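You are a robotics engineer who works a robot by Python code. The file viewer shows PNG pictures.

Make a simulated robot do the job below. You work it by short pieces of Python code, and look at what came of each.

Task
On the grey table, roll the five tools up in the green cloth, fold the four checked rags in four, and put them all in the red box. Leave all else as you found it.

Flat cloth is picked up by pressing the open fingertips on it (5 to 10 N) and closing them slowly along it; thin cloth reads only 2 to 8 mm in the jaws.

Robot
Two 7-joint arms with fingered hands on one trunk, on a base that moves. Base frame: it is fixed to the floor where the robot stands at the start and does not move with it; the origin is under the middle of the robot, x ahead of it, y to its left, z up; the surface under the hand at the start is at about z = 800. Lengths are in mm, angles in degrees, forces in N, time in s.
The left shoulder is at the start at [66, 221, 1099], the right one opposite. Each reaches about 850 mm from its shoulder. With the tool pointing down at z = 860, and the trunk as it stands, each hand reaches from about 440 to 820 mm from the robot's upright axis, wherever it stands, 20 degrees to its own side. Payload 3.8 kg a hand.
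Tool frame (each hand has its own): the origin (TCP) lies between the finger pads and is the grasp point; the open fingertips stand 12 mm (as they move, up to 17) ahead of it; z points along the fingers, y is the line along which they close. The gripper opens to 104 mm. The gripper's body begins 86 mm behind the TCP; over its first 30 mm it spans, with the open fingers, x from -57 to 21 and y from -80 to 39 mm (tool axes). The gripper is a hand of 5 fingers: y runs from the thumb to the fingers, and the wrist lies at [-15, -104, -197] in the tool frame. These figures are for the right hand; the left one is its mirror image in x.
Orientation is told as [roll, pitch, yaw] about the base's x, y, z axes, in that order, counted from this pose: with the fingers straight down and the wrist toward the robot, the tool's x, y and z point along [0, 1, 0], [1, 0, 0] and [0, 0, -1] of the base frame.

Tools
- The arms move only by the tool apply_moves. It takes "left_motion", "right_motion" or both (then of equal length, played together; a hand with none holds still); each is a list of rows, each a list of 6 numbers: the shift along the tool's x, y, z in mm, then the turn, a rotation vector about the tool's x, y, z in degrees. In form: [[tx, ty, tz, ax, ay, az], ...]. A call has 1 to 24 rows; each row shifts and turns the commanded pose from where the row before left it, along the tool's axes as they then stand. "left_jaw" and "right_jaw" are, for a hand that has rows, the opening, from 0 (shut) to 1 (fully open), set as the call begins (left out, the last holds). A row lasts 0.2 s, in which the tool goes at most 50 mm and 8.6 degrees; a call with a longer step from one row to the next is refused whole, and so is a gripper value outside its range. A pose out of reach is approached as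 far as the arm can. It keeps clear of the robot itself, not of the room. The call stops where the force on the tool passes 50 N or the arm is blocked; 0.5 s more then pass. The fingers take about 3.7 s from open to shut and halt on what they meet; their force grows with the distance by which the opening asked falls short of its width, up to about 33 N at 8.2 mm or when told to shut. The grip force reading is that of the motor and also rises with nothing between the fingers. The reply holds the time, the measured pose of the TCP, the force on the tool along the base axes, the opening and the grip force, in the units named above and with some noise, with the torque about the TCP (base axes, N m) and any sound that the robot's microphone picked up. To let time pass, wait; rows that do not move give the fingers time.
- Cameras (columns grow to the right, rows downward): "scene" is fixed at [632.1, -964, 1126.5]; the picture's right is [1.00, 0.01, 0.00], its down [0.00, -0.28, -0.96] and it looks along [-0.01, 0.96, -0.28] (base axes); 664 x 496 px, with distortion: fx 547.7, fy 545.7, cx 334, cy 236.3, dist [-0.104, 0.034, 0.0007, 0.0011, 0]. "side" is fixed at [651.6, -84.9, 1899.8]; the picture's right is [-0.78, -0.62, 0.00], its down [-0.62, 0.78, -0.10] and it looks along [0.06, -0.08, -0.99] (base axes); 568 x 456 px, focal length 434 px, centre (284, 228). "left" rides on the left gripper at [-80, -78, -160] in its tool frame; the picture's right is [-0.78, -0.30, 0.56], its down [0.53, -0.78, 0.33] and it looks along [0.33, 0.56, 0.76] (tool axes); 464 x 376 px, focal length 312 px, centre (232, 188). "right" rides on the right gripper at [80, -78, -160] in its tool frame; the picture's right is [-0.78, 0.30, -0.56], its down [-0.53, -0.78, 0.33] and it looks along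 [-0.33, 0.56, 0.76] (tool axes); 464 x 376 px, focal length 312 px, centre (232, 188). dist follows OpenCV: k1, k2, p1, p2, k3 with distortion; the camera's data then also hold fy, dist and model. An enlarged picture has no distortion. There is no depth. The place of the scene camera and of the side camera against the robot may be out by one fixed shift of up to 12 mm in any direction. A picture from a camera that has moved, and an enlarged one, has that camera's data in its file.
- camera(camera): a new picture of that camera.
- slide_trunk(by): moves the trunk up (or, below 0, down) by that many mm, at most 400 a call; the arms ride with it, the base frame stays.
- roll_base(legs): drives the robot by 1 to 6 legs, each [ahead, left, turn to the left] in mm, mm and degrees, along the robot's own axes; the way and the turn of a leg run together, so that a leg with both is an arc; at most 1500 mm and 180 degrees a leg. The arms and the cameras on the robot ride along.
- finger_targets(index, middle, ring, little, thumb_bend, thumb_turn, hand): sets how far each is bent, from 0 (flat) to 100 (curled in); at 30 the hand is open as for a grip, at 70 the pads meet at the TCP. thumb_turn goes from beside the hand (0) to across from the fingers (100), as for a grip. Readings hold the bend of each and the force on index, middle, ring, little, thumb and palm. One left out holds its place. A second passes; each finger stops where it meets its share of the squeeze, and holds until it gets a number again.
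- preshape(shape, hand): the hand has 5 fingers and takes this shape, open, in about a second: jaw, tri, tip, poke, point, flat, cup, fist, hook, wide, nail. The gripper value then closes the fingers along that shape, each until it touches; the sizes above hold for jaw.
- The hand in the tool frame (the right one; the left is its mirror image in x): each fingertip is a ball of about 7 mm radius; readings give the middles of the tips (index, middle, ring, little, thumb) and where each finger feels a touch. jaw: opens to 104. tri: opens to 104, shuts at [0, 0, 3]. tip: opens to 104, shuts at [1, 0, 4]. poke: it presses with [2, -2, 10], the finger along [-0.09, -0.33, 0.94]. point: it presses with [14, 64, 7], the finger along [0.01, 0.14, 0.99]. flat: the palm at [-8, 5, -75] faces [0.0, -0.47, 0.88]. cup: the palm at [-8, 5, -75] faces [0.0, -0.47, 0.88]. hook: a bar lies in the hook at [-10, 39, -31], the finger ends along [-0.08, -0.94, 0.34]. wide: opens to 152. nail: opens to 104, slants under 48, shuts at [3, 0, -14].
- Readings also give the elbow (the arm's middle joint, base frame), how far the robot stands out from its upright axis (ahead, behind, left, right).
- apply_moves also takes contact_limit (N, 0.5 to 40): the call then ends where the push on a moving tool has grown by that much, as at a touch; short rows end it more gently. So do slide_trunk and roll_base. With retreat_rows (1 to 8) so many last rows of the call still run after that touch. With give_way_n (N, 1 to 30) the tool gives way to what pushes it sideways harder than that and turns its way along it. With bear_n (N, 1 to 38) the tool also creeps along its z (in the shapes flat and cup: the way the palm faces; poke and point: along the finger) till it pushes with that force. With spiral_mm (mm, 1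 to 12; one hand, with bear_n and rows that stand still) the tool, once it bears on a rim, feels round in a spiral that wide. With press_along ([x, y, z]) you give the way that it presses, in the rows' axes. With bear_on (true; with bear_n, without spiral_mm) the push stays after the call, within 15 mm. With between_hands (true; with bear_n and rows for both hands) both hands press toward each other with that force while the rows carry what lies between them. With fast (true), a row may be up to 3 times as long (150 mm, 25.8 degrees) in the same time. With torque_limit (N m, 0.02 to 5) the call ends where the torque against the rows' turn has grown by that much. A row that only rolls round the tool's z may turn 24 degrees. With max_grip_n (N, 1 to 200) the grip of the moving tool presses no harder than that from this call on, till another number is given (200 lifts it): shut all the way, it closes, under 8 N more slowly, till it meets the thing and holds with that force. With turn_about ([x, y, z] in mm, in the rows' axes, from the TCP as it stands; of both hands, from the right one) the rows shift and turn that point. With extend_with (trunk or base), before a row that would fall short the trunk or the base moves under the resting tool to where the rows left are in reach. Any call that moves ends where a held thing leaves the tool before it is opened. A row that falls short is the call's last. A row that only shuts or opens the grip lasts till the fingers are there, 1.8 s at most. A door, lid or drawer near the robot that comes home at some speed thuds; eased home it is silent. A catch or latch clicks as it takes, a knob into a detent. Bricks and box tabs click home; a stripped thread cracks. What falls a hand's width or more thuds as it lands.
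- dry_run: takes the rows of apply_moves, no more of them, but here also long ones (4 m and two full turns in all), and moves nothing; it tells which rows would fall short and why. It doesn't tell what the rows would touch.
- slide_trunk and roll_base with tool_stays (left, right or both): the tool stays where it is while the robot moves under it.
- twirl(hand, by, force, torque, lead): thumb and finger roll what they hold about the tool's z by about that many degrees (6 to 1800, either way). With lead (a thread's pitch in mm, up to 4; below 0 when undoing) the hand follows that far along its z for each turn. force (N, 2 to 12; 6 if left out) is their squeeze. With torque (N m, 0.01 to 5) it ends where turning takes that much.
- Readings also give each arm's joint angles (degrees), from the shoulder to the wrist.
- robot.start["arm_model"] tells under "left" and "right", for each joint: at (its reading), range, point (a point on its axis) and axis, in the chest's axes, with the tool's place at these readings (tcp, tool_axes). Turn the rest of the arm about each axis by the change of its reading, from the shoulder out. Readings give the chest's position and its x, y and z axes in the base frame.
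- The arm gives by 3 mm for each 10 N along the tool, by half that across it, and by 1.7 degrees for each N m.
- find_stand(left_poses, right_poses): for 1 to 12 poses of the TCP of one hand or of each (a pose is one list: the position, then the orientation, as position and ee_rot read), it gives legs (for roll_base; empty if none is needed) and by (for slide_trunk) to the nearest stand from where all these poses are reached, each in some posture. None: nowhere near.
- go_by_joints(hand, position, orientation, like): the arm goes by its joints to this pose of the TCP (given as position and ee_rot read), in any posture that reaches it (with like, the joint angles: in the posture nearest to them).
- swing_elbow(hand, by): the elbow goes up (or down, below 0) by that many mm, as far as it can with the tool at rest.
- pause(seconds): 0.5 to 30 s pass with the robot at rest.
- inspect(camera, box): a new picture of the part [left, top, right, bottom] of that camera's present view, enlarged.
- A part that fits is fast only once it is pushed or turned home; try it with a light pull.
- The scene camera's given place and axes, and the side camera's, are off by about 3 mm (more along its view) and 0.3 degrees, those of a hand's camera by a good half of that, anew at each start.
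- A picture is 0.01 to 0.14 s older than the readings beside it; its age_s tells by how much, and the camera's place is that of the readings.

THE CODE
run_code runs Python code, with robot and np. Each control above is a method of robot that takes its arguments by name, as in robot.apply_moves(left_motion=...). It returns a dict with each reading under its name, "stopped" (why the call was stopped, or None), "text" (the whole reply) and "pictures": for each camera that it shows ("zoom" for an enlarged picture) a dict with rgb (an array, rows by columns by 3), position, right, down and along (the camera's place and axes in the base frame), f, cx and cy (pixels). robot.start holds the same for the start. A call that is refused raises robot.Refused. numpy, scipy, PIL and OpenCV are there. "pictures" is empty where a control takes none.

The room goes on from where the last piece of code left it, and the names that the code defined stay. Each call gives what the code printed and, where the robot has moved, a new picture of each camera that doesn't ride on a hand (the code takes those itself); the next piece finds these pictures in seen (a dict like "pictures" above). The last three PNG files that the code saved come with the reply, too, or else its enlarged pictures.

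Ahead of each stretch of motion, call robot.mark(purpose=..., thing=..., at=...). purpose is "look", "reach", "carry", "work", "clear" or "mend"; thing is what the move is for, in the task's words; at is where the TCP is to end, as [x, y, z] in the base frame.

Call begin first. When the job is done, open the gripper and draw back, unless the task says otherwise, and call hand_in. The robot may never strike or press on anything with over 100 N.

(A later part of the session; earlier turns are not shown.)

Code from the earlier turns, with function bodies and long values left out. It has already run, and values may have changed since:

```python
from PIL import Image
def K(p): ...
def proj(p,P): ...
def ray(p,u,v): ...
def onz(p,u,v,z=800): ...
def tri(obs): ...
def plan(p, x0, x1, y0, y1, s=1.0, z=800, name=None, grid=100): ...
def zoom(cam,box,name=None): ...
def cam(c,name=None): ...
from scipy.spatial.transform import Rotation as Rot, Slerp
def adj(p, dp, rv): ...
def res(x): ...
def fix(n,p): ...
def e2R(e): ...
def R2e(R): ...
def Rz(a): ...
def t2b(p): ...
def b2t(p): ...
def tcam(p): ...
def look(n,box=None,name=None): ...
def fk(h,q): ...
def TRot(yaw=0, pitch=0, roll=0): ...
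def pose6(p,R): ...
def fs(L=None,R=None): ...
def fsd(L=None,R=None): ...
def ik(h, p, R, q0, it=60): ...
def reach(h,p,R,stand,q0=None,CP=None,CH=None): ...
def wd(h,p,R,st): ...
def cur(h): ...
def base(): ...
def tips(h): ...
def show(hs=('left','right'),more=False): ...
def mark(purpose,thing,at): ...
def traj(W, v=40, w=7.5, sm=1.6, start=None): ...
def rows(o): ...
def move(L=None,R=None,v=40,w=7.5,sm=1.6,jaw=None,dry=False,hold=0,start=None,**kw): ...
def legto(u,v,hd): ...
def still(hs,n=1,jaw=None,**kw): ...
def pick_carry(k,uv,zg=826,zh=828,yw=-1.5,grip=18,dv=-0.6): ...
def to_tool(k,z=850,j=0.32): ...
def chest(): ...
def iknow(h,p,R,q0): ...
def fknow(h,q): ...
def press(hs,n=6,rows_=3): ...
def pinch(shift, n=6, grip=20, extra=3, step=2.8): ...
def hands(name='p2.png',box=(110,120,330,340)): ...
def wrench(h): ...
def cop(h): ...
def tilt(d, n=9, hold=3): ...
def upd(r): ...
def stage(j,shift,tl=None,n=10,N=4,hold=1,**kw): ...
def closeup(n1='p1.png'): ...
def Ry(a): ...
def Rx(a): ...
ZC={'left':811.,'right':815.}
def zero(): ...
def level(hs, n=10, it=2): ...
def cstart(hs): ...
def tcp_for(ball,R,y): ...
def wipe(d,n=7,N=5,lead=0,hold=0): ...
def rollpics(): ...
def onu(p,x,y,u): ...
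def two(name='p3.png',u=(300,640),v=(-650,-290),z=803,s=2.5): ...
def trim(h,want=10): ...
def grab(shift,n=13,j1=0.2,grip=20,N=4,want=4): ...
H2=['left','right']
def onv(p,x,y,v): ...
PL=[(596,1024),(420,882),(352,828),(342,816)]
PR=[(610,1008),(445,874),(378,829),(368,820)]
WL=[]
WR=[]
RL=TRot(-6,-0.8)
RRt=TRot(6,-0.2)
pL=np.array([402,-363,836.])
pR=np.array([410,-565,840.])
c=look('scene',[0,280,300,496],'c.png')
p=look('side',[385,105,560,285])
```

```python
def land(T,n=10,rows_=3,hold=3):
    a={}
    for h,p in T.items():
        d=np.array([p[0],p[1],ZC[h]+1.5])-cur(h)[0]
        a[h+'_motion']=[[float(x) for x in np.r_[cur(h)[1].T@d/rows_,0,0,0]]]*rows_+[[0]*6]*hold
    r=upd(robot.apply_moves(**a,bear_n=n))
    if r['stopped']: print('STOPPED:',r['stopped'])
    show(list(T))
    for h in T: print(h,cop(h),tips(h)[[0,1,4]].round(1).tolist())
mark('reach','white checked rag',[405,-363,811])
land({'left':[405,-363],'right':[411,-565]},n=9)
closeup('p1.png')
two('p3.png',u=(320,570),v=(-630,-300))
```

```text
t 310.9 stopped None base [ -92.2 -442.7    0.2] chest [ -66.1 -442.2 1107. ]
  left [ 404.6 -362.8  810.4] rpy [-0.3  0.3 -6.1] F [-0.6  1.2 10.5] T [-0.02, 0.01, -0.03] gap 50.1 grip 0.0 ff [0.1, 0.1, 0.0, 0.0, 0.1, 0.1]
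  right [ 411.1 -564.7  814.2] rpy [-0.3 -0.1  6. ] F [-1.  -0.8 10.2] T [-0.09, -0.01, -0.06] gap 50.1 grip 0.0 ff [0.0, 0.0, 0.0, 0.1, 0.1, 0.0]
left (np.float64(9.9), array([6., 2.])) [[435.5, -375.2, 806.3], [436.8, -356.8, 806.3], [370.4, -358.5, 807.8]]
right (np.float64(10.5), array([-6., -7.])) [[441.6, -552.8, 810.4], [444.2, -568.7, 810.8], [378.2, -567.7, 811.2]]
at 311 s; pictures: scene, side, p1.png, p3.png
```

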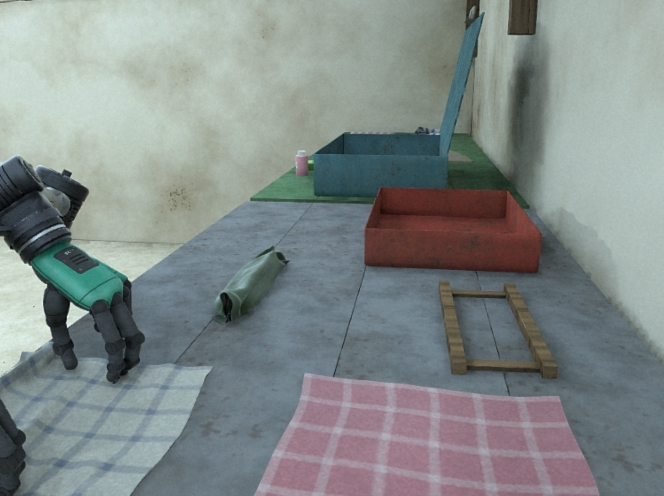

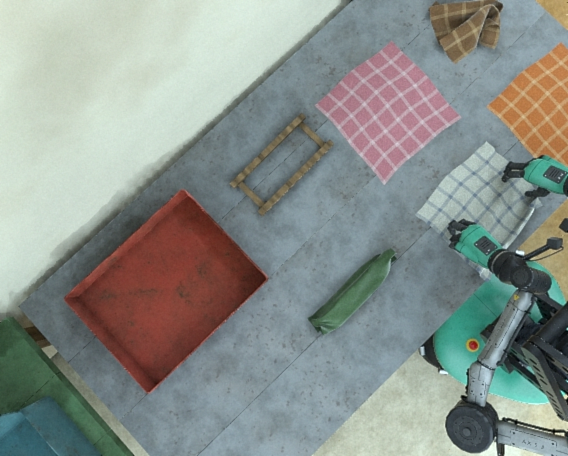

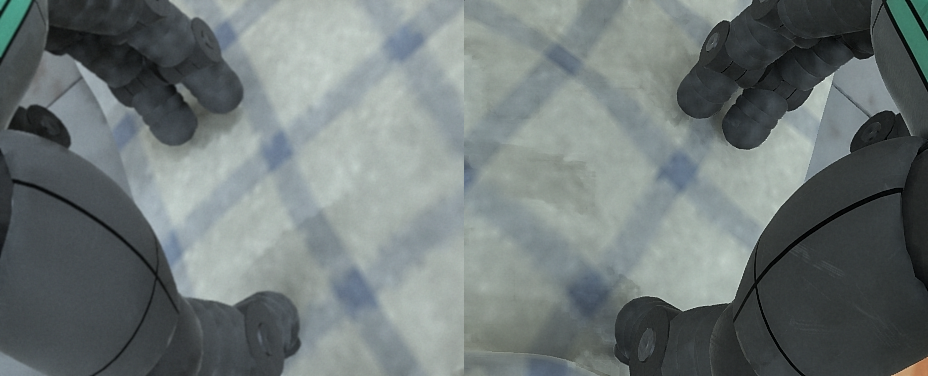

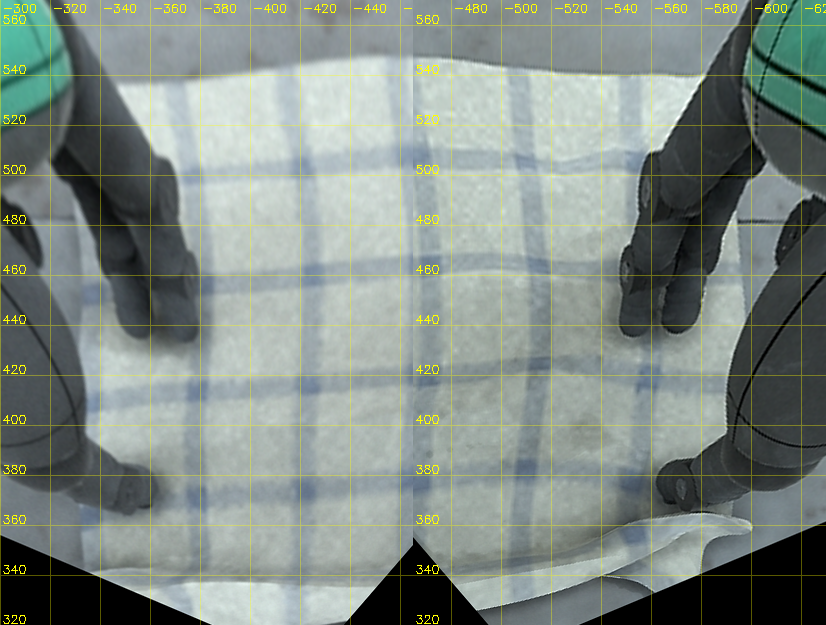

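```python
mark('work','white checked rag',[405,-363,811])
d={h:trim(h,4) for h in H2}
stage(0.22,{h:[0,0,0] for h in H2},d,n=11,N=4,hold=0)
stage(0,{h:[0,0,0] for h in H2},n=7,N=2,hold=2,max_grip_n=20)
closeup('p1.png')
pl=cur('left')[0];pr=cur('right')[0]
move([(pl+[6,0,50],None)],[(pr+[4,0,50],None)],v=14,start=cstart(H2))
show()
c=look('scene',[0,250,300,496],'c.png')
Lp=look('left',[150,100,400,330]);Rp=look('right',[64,100,314,330])
Image.fromarray(np.hstack([Lp['rgb'],Rp['rgb']])).save('h.png')
```

```text
press left 9.9 [6. 2.] z 810.4 ff [0.1, 0.1, 0.0, 0.0, 0.1, 0.1] trim -0.03
  press right 10.5 [-6. -7.] z 814.2 ff [0.0, 0.0, 0.0, 0.1, 0.1, 0.0] trim -0.2
t 312.4 stopped None base [ -92.1 -442.7    0.2] chest [ -65.3 -442.2 1107.1]
  left [ 405.7 -362.6  808.9] rpy [-0.4  0.3 -6. ] F [ 1.6 -0.3  7.2] T [-0.2, -0.08, -0.05] gap 12.7 grip 3.7 ff [0.0, 0.0, 0.0, 0.0, 0.0, 0.0]
  right [ 412.2 -563.9  812.4] rpy [ 0.  -0.2  6.1] F [0.6 1.2 6.8] T [0.02, -0.23, -0.05] gap 14.3 grip 3.8 ff [0.1, 0.0, 0.1, 0.0, 0.0, 0.0]
left (np.float64(6.6), array([-17.,  18.])) None [[-7.4, 10.2, 2.9], [9.0, 9.9, 1.9], [-0.7, -7.0, -0.1]]
right (np.float64(7.1), array([ 4., 21.])) None [[8.1, 8.2, 2.1], [-8.8, 9.9, 1.8], [0.6, -8.9, 0.0]]
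t 314.3 stopped None base [ -92.2 -442.6    0.2] chest [ -65.7 -442.3 1107. ]
  left [ 405.1 -362.6  809.7] rpy [-0.2  0.4 -6. ] F [1.4 1.7 8.5] T [-0.13, -0.02, -0.01] gap 3.2 grip 20.2 ff [0.1, 0.0, 0.0, 0.1, 0.0, 0.0]
  right [ 412.3 -564.2  813. ] rpy [-0.  -0.2  6. ] F [-0.  -0.4  7.9] T [0.01, -0.18, -0.05] gap 5.9 grip 20.3 ff [0.1, 0.0, 0.0, 0.0, 0.0, 0.1]
left (np.float64(7.9), array([-6.,  7.])) None [[-8.8, 6.8, 3.1], [8.2, 6.0, 3.6], [-0.9, -4.6, 1.0]]
right (np.float64(8.2), array([ 2., 12.])) None [[7.8, 7.2, 3.1], [-6.6, 7.1, 3.0], [1.1, -8.0, 1.5]]
t 316.2 stopped None base [ -92.2 -442.7    0.2] chest [ -64.3 -442.3 1107.1]
  left [ 411.4 -362.6  861.1] rpy [-0.1  0.9 -6.1] F [-0.3  0.6  0.1] T [-0.08, -0.03, -0.03] gap 2.3 grip 19.8 ff [0.1, 0.1, 0.0, 0.0, 0.0, 0.0]
  right [ 416.1 -563.9  864.9] rpy [-0.1  0.3  6.1] F [-1.   0.2 -0.4] T [0.0, -0.15, -0.03] gap 4.4 grip 19.5 ff [0.0, 0.0, 0.0, 0.1, 0.0, 0.1]
at 317 s; pictures: scene, side, p1.png, c.png, h.png
```

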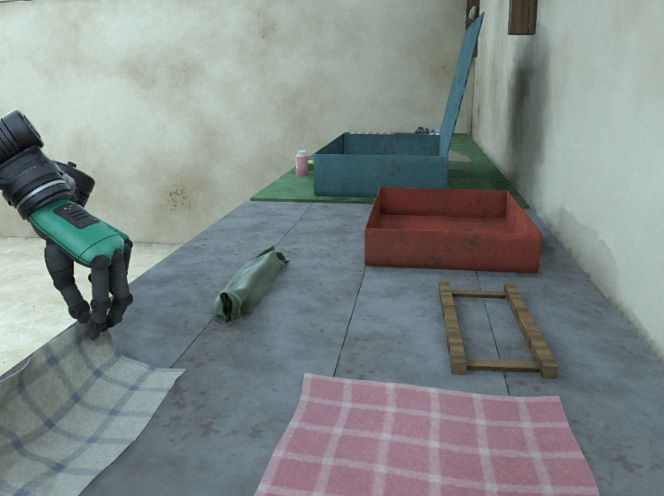

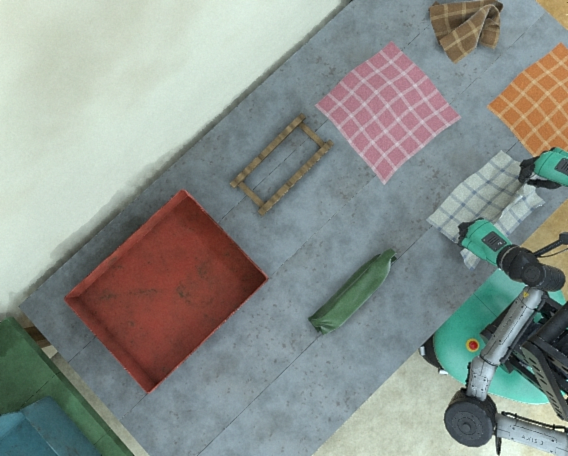

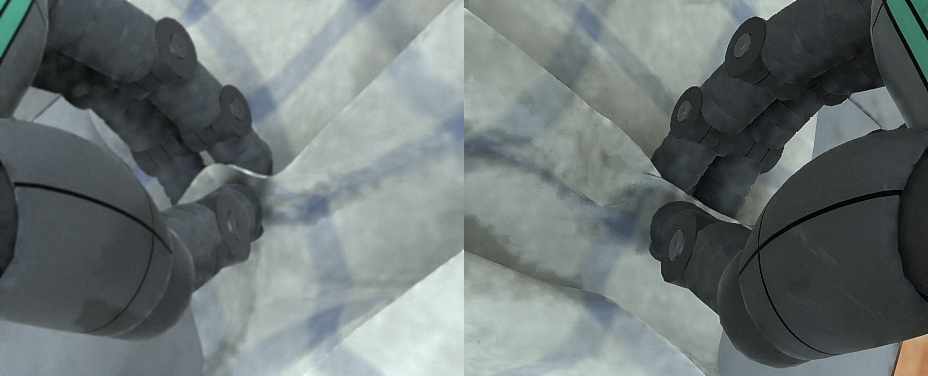

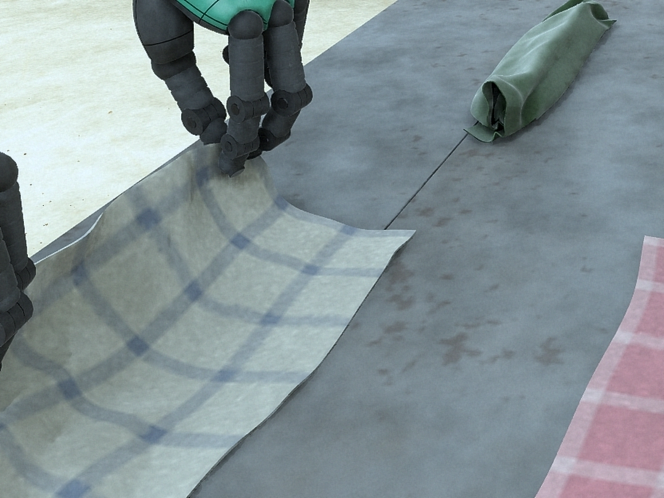

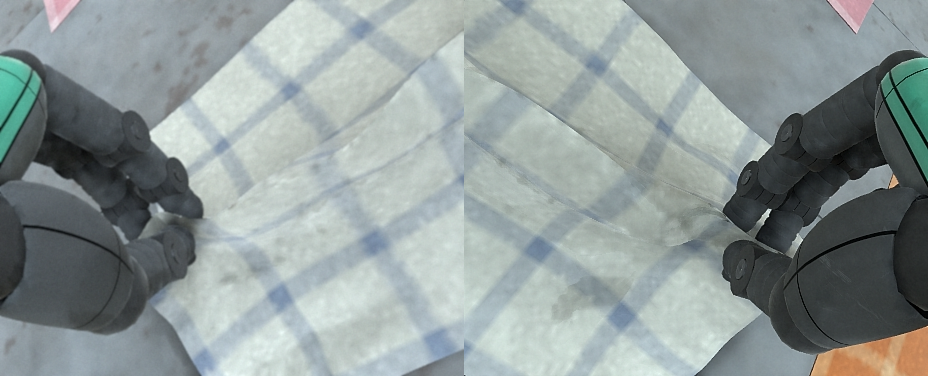

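```python
mark('work','white checked rag',[555,-361,958])
WL=[([440,-361.5,940],None),([555,-361,958],TRot(-6,4))]; WR=[([443,-565,944],None),([558,-565.5,962],TRot(6,4))]
move(WL,WR,v=[22,25],sm=2.5,hold=1)
show()
c=look('scene',[50,200,350,496],'c.png')
Lp=look('left');Rp=look('right')
Image.fromarray(np.hstack([Lp['rgb'],Rp['rgb']])).save('h.png')
```

```text
t 319.9 stopped None base [ -92.2 -442.7    0.2] chest [ -64.2 -442.3 1107. ]
  left [ 554.9 -359.9  957.4] rpy [ 0.1 -3.9 -5.7] F [-0.4  0.7  0.4] T [-0.09, -0.01, -0.04] gap 2.3 grip 20.0 ff [0.0, 0.0, 0.1, 0.1, 0.0, 0.1]
  right [ 557.8 -566.4  960.8] rpy [ 0.  -4.   5.9] F [-1.4  0.2 -0.4] T [0.01, -0.21, -0.04] gap 4.4 grip 20.4 ff [0.0, 0.0, 0.0, 0.1, 0.0, 0.0]
at 321 s; pictures: scene, side, c.png, h.png
```

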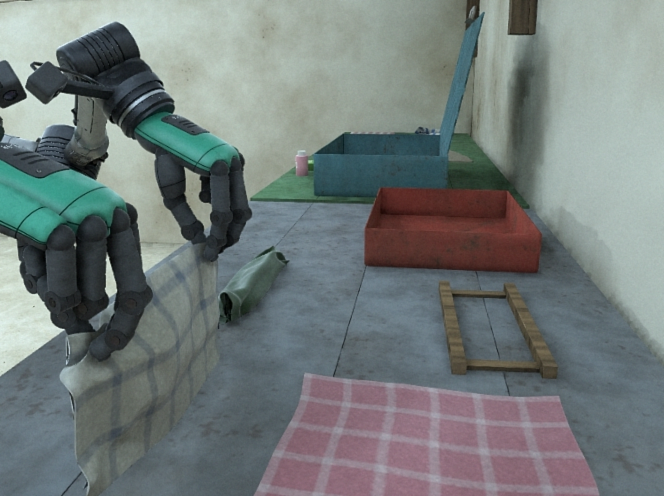

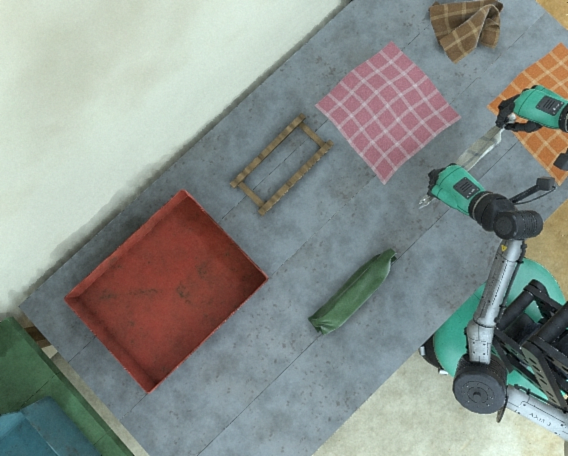

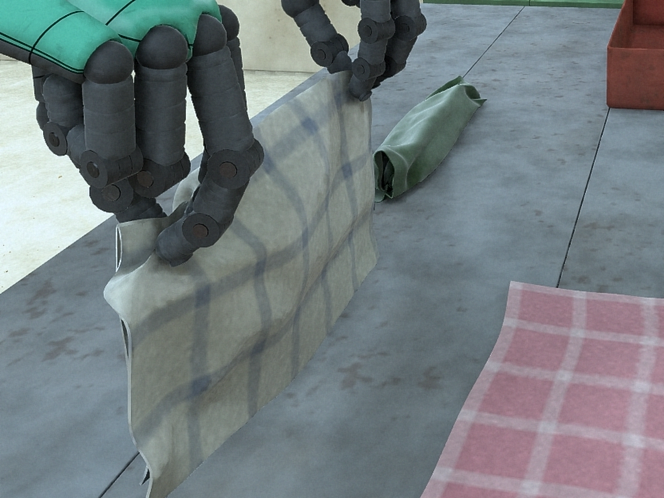

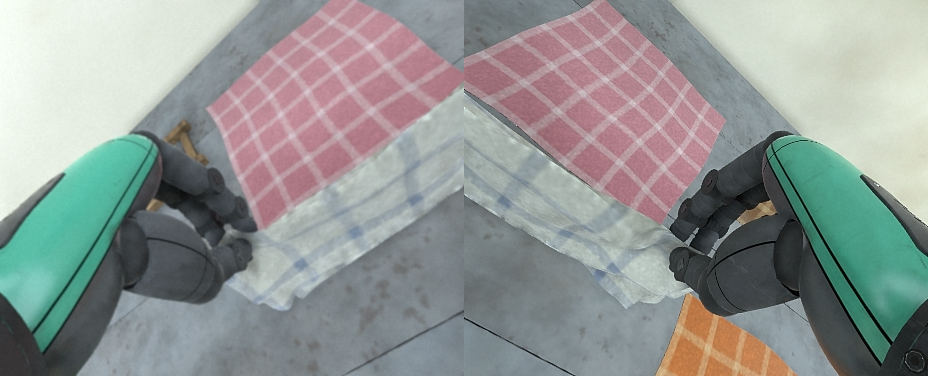

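```python
P=[(538,924,8),(418,846,28),(372,819,36)]
WL=[([u,-360.3,z],TRot(-6,pt)) for u,z,pt in P]; WR=[([u+3,-566.2,z+4],TRot(6,pt)) for u,z,pt in P]
t=move(WL+[([335,-360,824],TRot(-6,32))],WR+[([338,-566,828],TRot(6,32))],v=22,dry=True)
if 'every row' in t:
    mark('work','white checked rag',WL[-1][0])
    move(WL,WR,v=[20,22,14],sm=2)
show()
p=look('side',[385,105,560,285])
plan(p,260,640,-680,-280,2.2,z=803,name='w0p.png',grid=50)
c=look('scene',[0,280,300,496],'c.png')
Lp=look('left',[150,100,400,330]);Rp=look('right',[64,100,314,330])
Image.fromarray(np.hstack([Lp['rgb'],Rp['rgb']])).save('h.png')
```

```text
14 rows: ['right hand would fall short: row 13, 14 (row 13: joint 4 at its end (1 is at the shoulder); short by 3.0 mm and 0.0 degrees; the last pose is in reach with the trunk moved by 50.0 mm; with extend_with the robot looks for a place from which the rows are in reach)']
t 319.9 stopped None base [ -92.2 -442.7    0.2] chest [ -64.2 -442.3 1107. ]
  left [ 554.9 -359.9  957.4] rpy [ 0.1 -3.9 -5.7] F [-0.4  0.7  0.4] T [-0.09, -0.01, -0.04] gap 2.3 grip 20.0 ff [0.0, 0.0, 0.1, 0.1, 0.0, 0.1]
  right [ 557.8 -566.4  960.8] rpy [ 0.  -4.   5.9] F [-1.4  0.2 -0.4] T [0.01, -0.21, -0.04] gap 4.4 grip 20.4 ff [0.0, 0.0, 0.0, 0.1, 0.0, 0.0]
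at 321 s; pictures: scene, side, w0p.png, c.png, h.png
```

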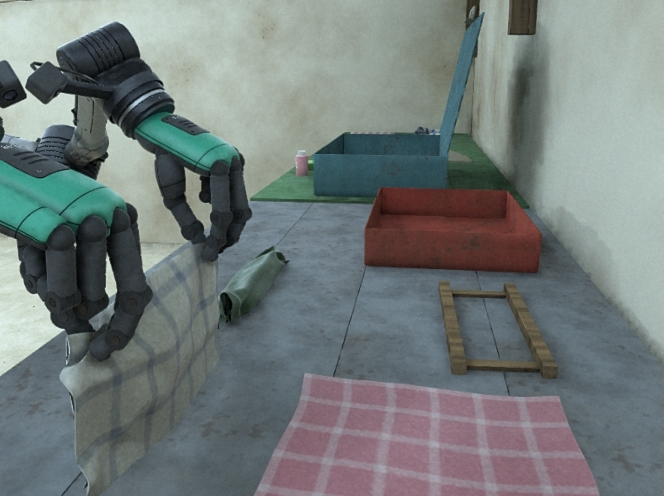

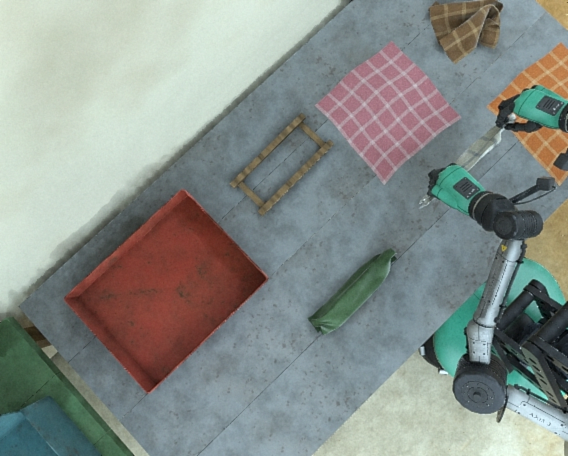

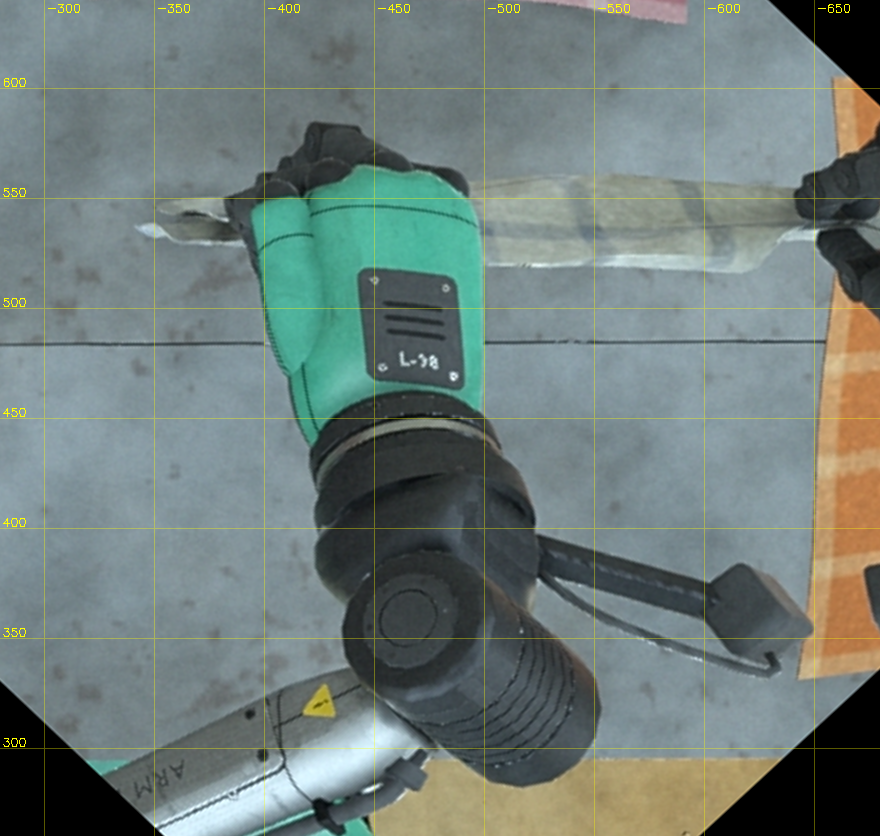

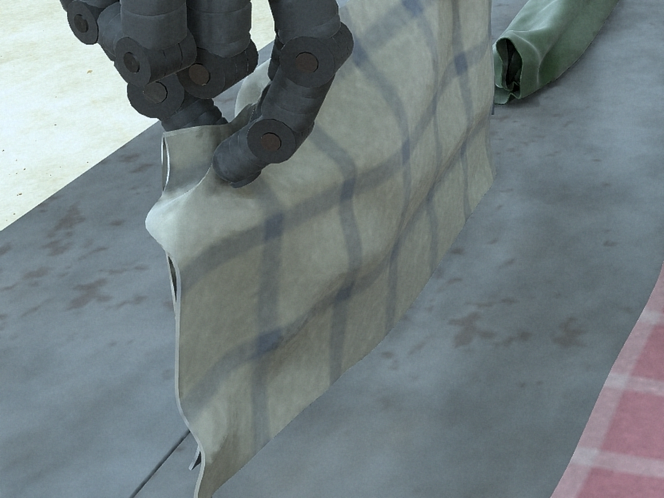

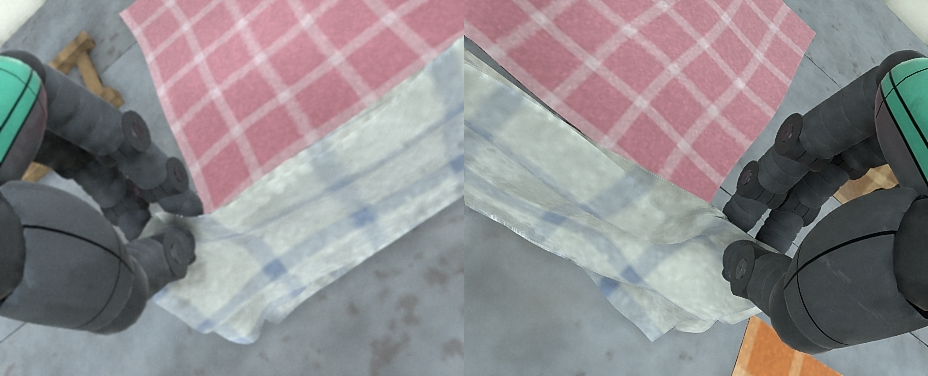

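```python
P=[(542,924,8),(426,846,28),(382,819,36)]
WL=[([u,-360.3,z],TRot(-6,pt)) for u,z,pt in P]; WR=[([u+3,-566.2,z+4],TRot(6,pt)) for u,z,pt in P]
mark('work','white checked rag',WL[-1][0])
move(WL,WR,v=[20,22,14],sm=2)
show()
p=look('side',[385,105,560,285])
plan(p,260,640,-680,-280,2.2,z=803,name='w0p.png',grid=50)
c=look('scene',[0,280,300,496],'c.png')
Lp=look('left',[150,100,400,330]);Rp=look('right',[64,100,314,330])
Image.fromarray(np.hstack([Lp['rgb'],Rp['rgb']])).save('h.png')
```

```text
t 323.8 stopped None base [ -92.2 -442.7    0.2] chest [ -64.4 -442.3 1107.5]
  left [ 382.  -361.2  819.2] rpy [  0.  -35.9  -6.2] F [-1.1  1.5  0.9] T [-0.09, 0.04, -0.14] gap 2.3 grip 20.2 ff [0.0, 0.0, 0.0, 0.1, 0.1, 0.0]
  right [ 385.  -566.4  823.6] rpy [  0.3 -35.9   6. ] F [-0.6  0.2 -0.1] T [0.01, -0.04, -0.03] gap 4.2 grip 19.6 ff [0.1, 0.0, 0.0, 0.1, 0.0, 0.0]
at 326 s; pictures: scene, side, w0p.png, c.png, h.png
```

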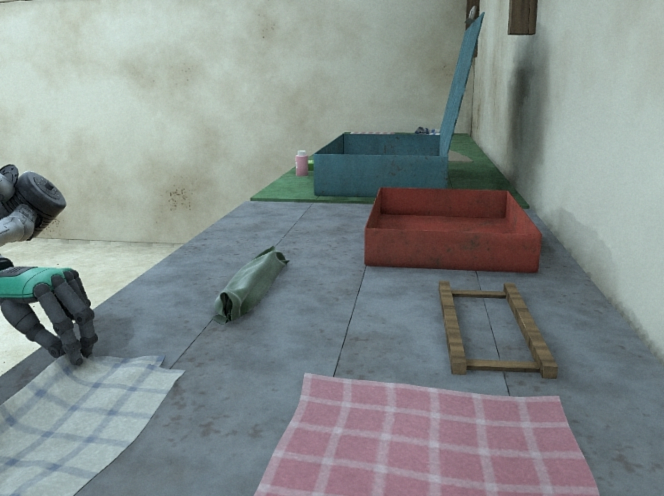

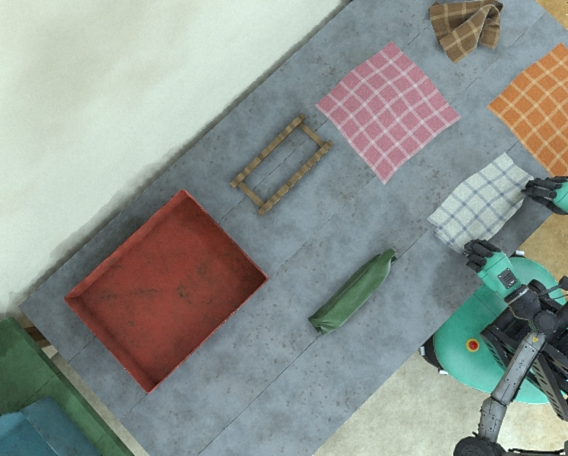

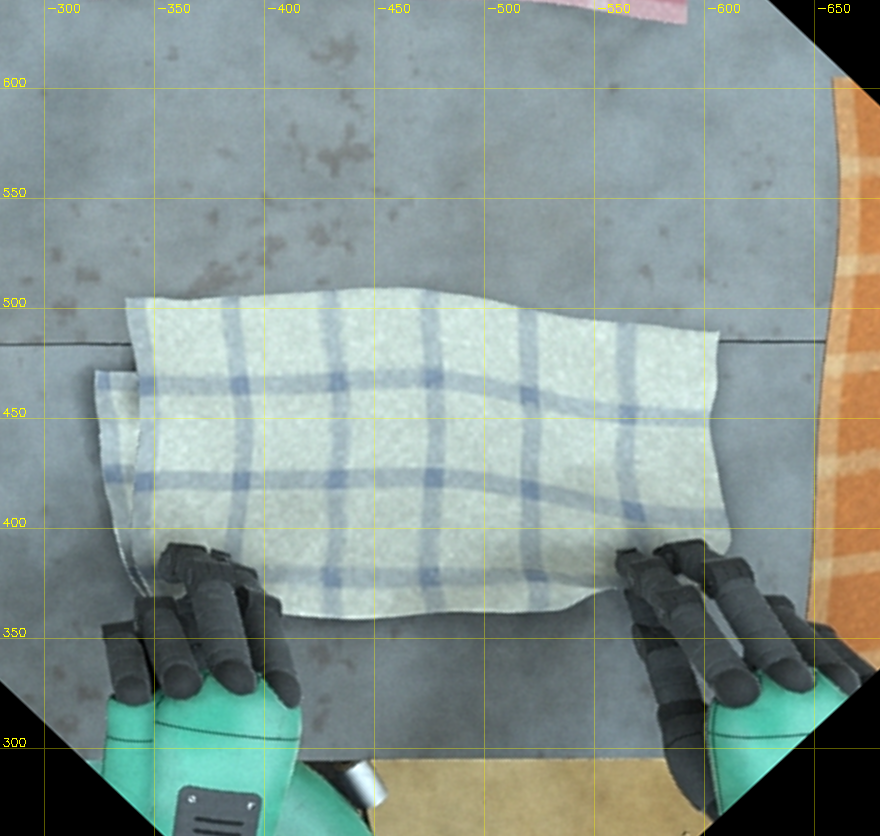

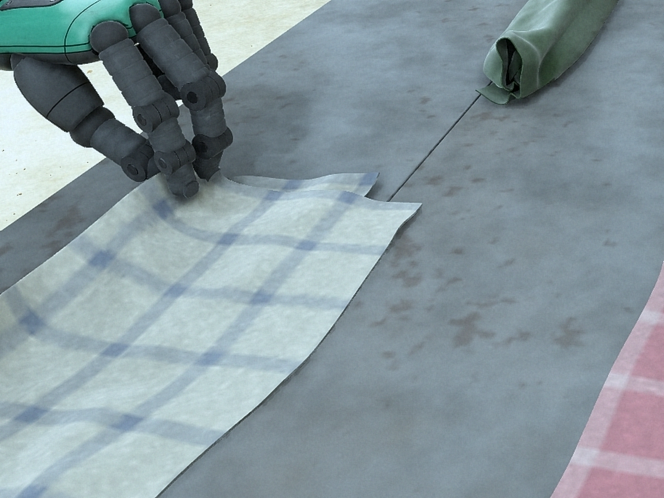

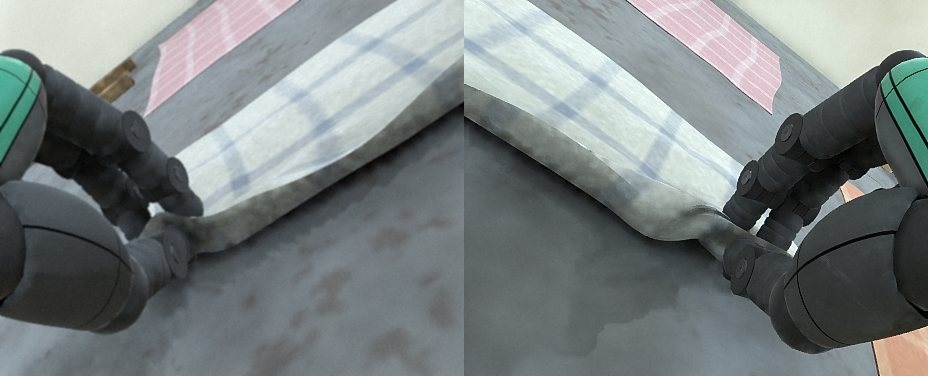

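```python
P1=[(385,880,15),(368,952,0)]
P2=[(386,924,-6),(492,846,-22),(534,820,-28)]
def wl(P): return [([u,-360.3,z],Ry(-pt)@TRot(-6,0)) for u,z,pt in P],[([u+3,-566.2,z+4],Ry(-pt)@TRot(6,0)) for u,z,pt in P]
a1,b1=wl(P1);a2,b2=wl(P2);a3,b3=wl([(566,824,-24)])
t=move(a1+a2+a3,b1+b2+b3,v=22,dry=True)
if 'every row' in t:
    mark('mend','white checked rag',a2[-1][0])
    move(a1,b1,v=22,sm=2,hold=2)
    c=look('scene',[0,200,200,496],'c0.png')
    move(a2,b2,v=[20,22,14],sm=2)
show()
p=look('side',[385,105,560,285])
plan(p,260,640,-680,-280,2.2,z=803,name='w0p.png',grid=50)
c=look('scene',[0,280,300,496],'c.png')
Lp=look('left');Rp=look('right')
Image.fromarray(np.hstack([Lp['rgb'],Rp['rgb']])).save('h.png')
```

```text
19 rows: ['every row is in reach']
t 332.5 stopped None base [ -92.2 -442.7    0.2] chest [ -64.2 -442.4 1107.3]
  left [ 533.9 -361.2  820.6] rpy [-3.1 27.8 -6.5] F [0.4 0.4 0.1] T [-0.09, 0.05, -0.01] gap 2.3 grip 19.7 ff [0.0, 0.0, 0.0, 0.0, 0.1, 0.0]
  right [ 537.8 -566.5  824.4] rpy [ 3.1 27.9  6.4] F [-1.6  0.6 -0.2] T [-0.05, -0.22, -0.03] gap 2.0 grip 20.0 ff [0.1, 0.0, 0.0, 0.0, 0.1, 0.0]
at 333 s; pictures: scene, side, w0p.png, c.png, h.png
```

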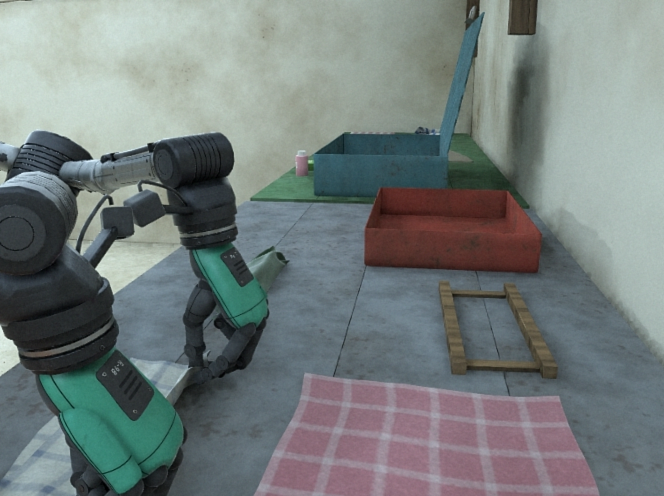

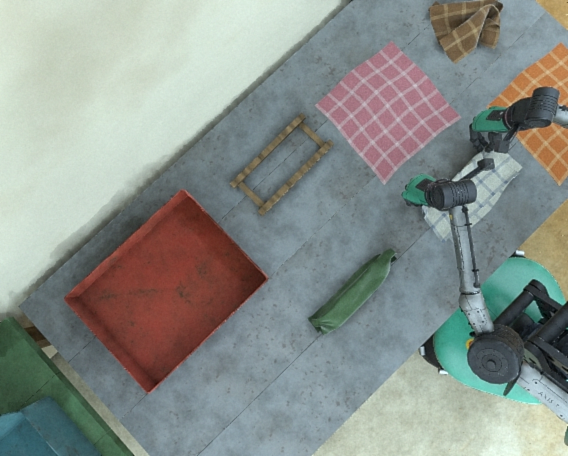

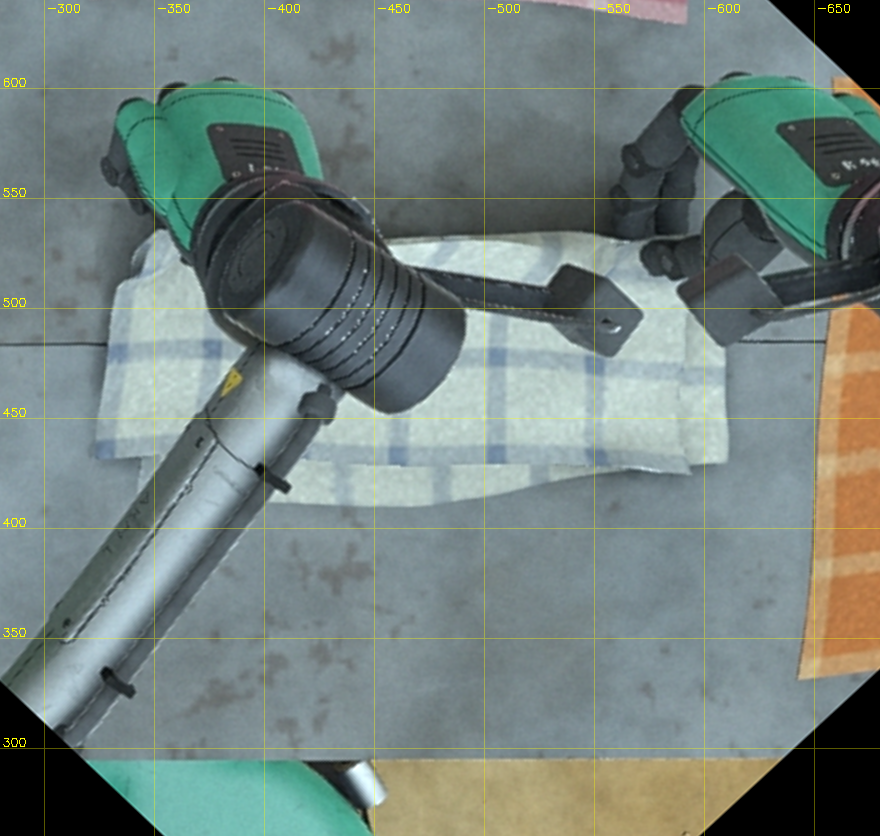

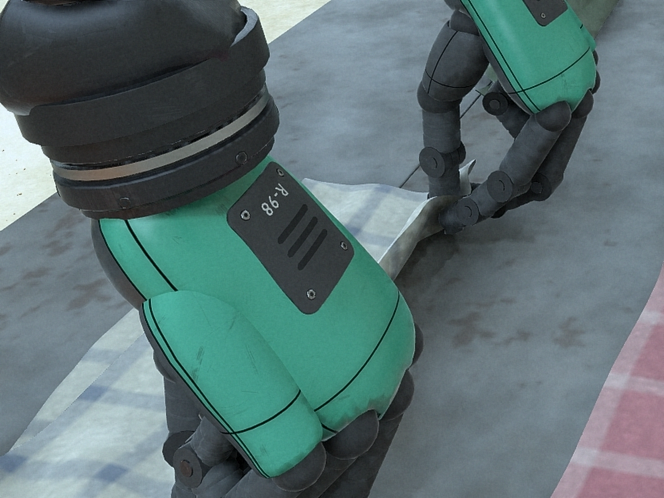

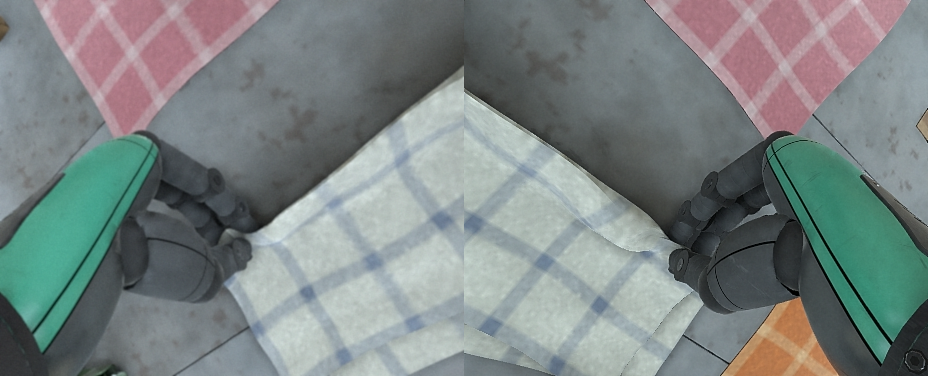

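```python
mark('clear','white checked rag',[562,-360,835])
pl,Rl=cur('left');pr,Rr=cur('right')
move([(pl+[4,0,6],None),(pl+[26,0,9],None)],[(pr+[4,0,6],None),(pr+[26,0,9],None)],v=[3,9],sm=1,jaw=0.3)
show()
c=look('scene',[0,280,300,496],'c0.png')
RL=TRot(-90,-0.8)
WL=[(pl+[30,0,45],Ry(20)@TRot(-10,0)),([490,-460,868],RL),([484,-467,842],RL)]
WR=[(pr+[30,0,45],Ry(20)@TRot(6,0)),([470,-690,905],TRot(6,0)),([465,-700,905],TRot(6,0))]
t=move(WL,WR,v=[18,30,14],dry=True)
if 'every row' in t:
    mark('reach','white checked rag',WL[-1][0])
    move(WL,WR,v=[18,30,14],jaw=0.52)
zero();show(more=True)
p=look('side',[385,105,560,285])
plan(p,340,640,-680,-280,2.2,z=803,name='w0p.png',grid=50)
c=look('scene',[0,280,300,496],'c.png')
Lp=look('left'); plan(Lp,380,580,-640,-300,2.6,z=802,name='p3.png',grid=20)
```

```text
t 335.0 stopped None base [ -92.2 -442.7    0.2] chest [ -64.2 -442.3 1107.3]
  left [ 560.5 -360.9  830. ] rpy [-3.1 27.8 -6.5] F [0.3 0.6 0.1] T [-0.1, 0.06, -0.01] gap 29.8 grip 0.1 ff [0.1, 0.0, 0.0, 0.1, 0.0, 0.0]
  right [ 563.3 -566.5  833.3] rpy [ 3.1 27.9  6.4] F [-0.9 -0.  -0.5] T [0.02, -0.13, -0.02] gap 32.5 grip 0.1 ff [0.1, 0.0, 0.1, 0.0, 0.0, 0.0]
17 rows: ['every row is in reach']
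t 338.9 stopped None base [ -92.2 -442.7    0.2] chest [ -64.5 -442.4 1107.6]
  left [ 483.2 -466.8  841.4] rpy [  0.3   0.6 -90. ] F [-0.2  0.4  0.5] T [-0.03, -0.03, 0.02] gap 53.6 grip 0.0 ff [0.0, 0.0, 0.0, 0.0, 0.0, 0.1]
    tips [[-7.9, 34.2, 3.7], [8.8, 33.9, 4.0], [24.7, -7.2, -54.9], [36.3, -8.0, -61.8], [-0.1, -35.4, 2.7]] q [71.0, 12.0, -49.1, 68.4, 76.1, -81.7, -49.4] elbow [ 233.2 -179.5  970. ]
  right [ 465.  -700.9  904.6] rpy [ 0.1 -0.3  6.1] F [-1.2 -0.3 -0.4] T [0.05, -0.18, -0.02] gap 52.6 grip 0.0 ff [0.1, 0.0, 0.0, 0.0, 0.0, 0.0]
    tips [[8.0, 34.7, 4.0], [-8.7, 34.2, 5.0], [-25.2, -7.2, -55.7], [-36.1, -8.4, -62.2], [-0.3, -35.3, 3.0]] q [52.2, 58.5, -31.6, 113.5, 53.1, -79.3, 31.8] elbow [ 105.7 -903.1  991.1]
at 339 s; pictures: scene, side, w0p.png, c.png, p3.png
```

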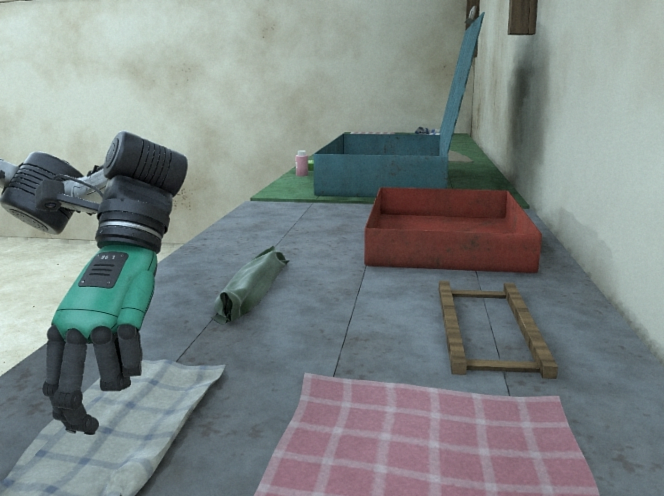

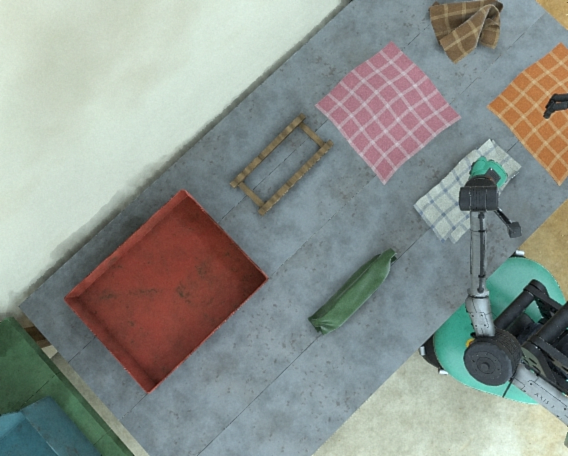

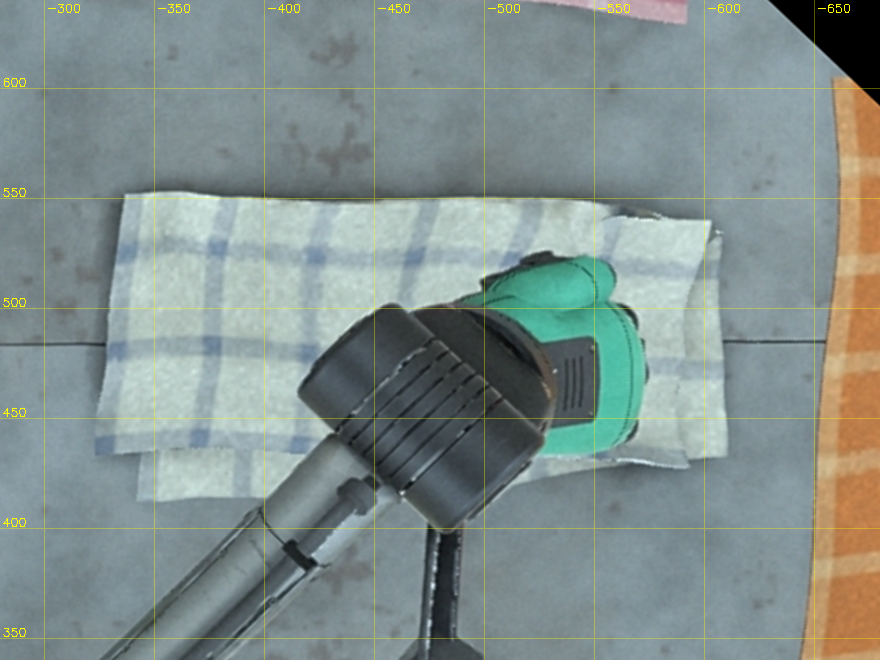

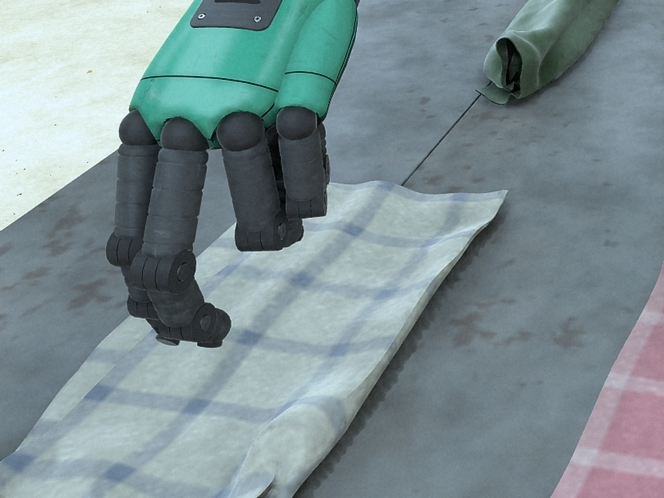

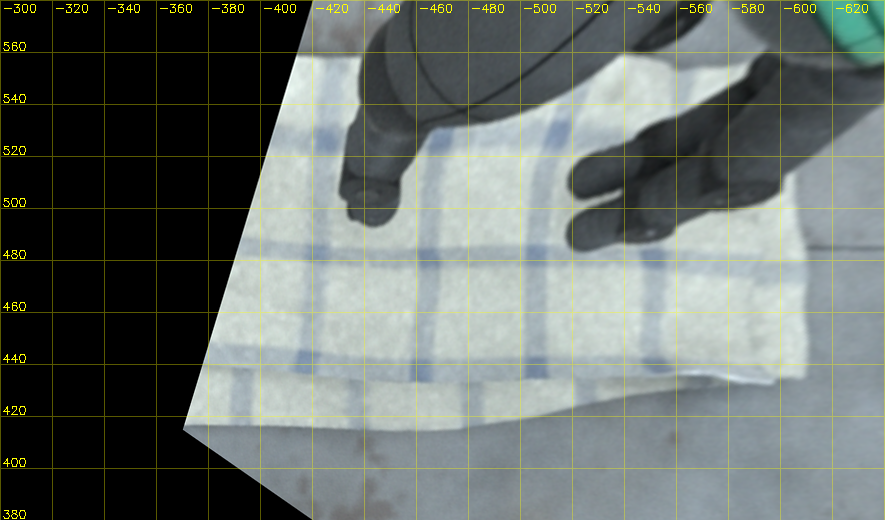

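```python
def land(T,n=10,rows_=3,hold=3,R=None,dz=1.5):
    a={}
    for h,p in T.items():
        p0,R0=cur(h); d=np.array([p[0],p[1],ZC[h]+dz])-p0
        rv=np.degrees(Rot.from_matrix(R0.T@R[h]).as_rotvec()) if R else np.zeros(3)
        a[h+'_motion']=[[float(x) for x in np.r_[R0.T@d/rows_,rv/rows_]]]*rows_+[[0]*6]*hold
    r=upd(robot.apply_moves(**a,bear_n=n))
    if r['stopped']: print('STOPPED:',r['stopped'])
    show(list(T))
    for h in T: print(h,cop(h),tips(h)[[0,1,4]].round(1).tolist())
mark('reach','white checked rag',[486,-473,811])
land({'left':[486,-473]},n=9,R={'left':TRot(-92,-0.6)},dz=3)
Lp=look('left',[150,100,400,330],'h.png')
c=look('scene',[0,300,260,496],'c.png')
```

```text
t 340.7 stopped None base [ -92.2 -442.7    0.2] chest [ -65.3 -442.1 1107.5]
  left [ 486.1 -472.9  810.8] rpy [  0.1   0.2 -92.1] F [-0.2  2.6 10.9] T [-0.16, -0.04, 0.04] gap 54.0 grip 0.1 ff [0.0, 0.0, 0.1, 0.0, 0.0, 0.0]
left (np.float64(10.4), array([ 1., 12.])) [[475.8, -506.2, 806.5], [493.7, -505.3, 807.7], [487.8, -437.2, 808.4]]
at 341 s; pictures: scene, side, h.png, c.png
```

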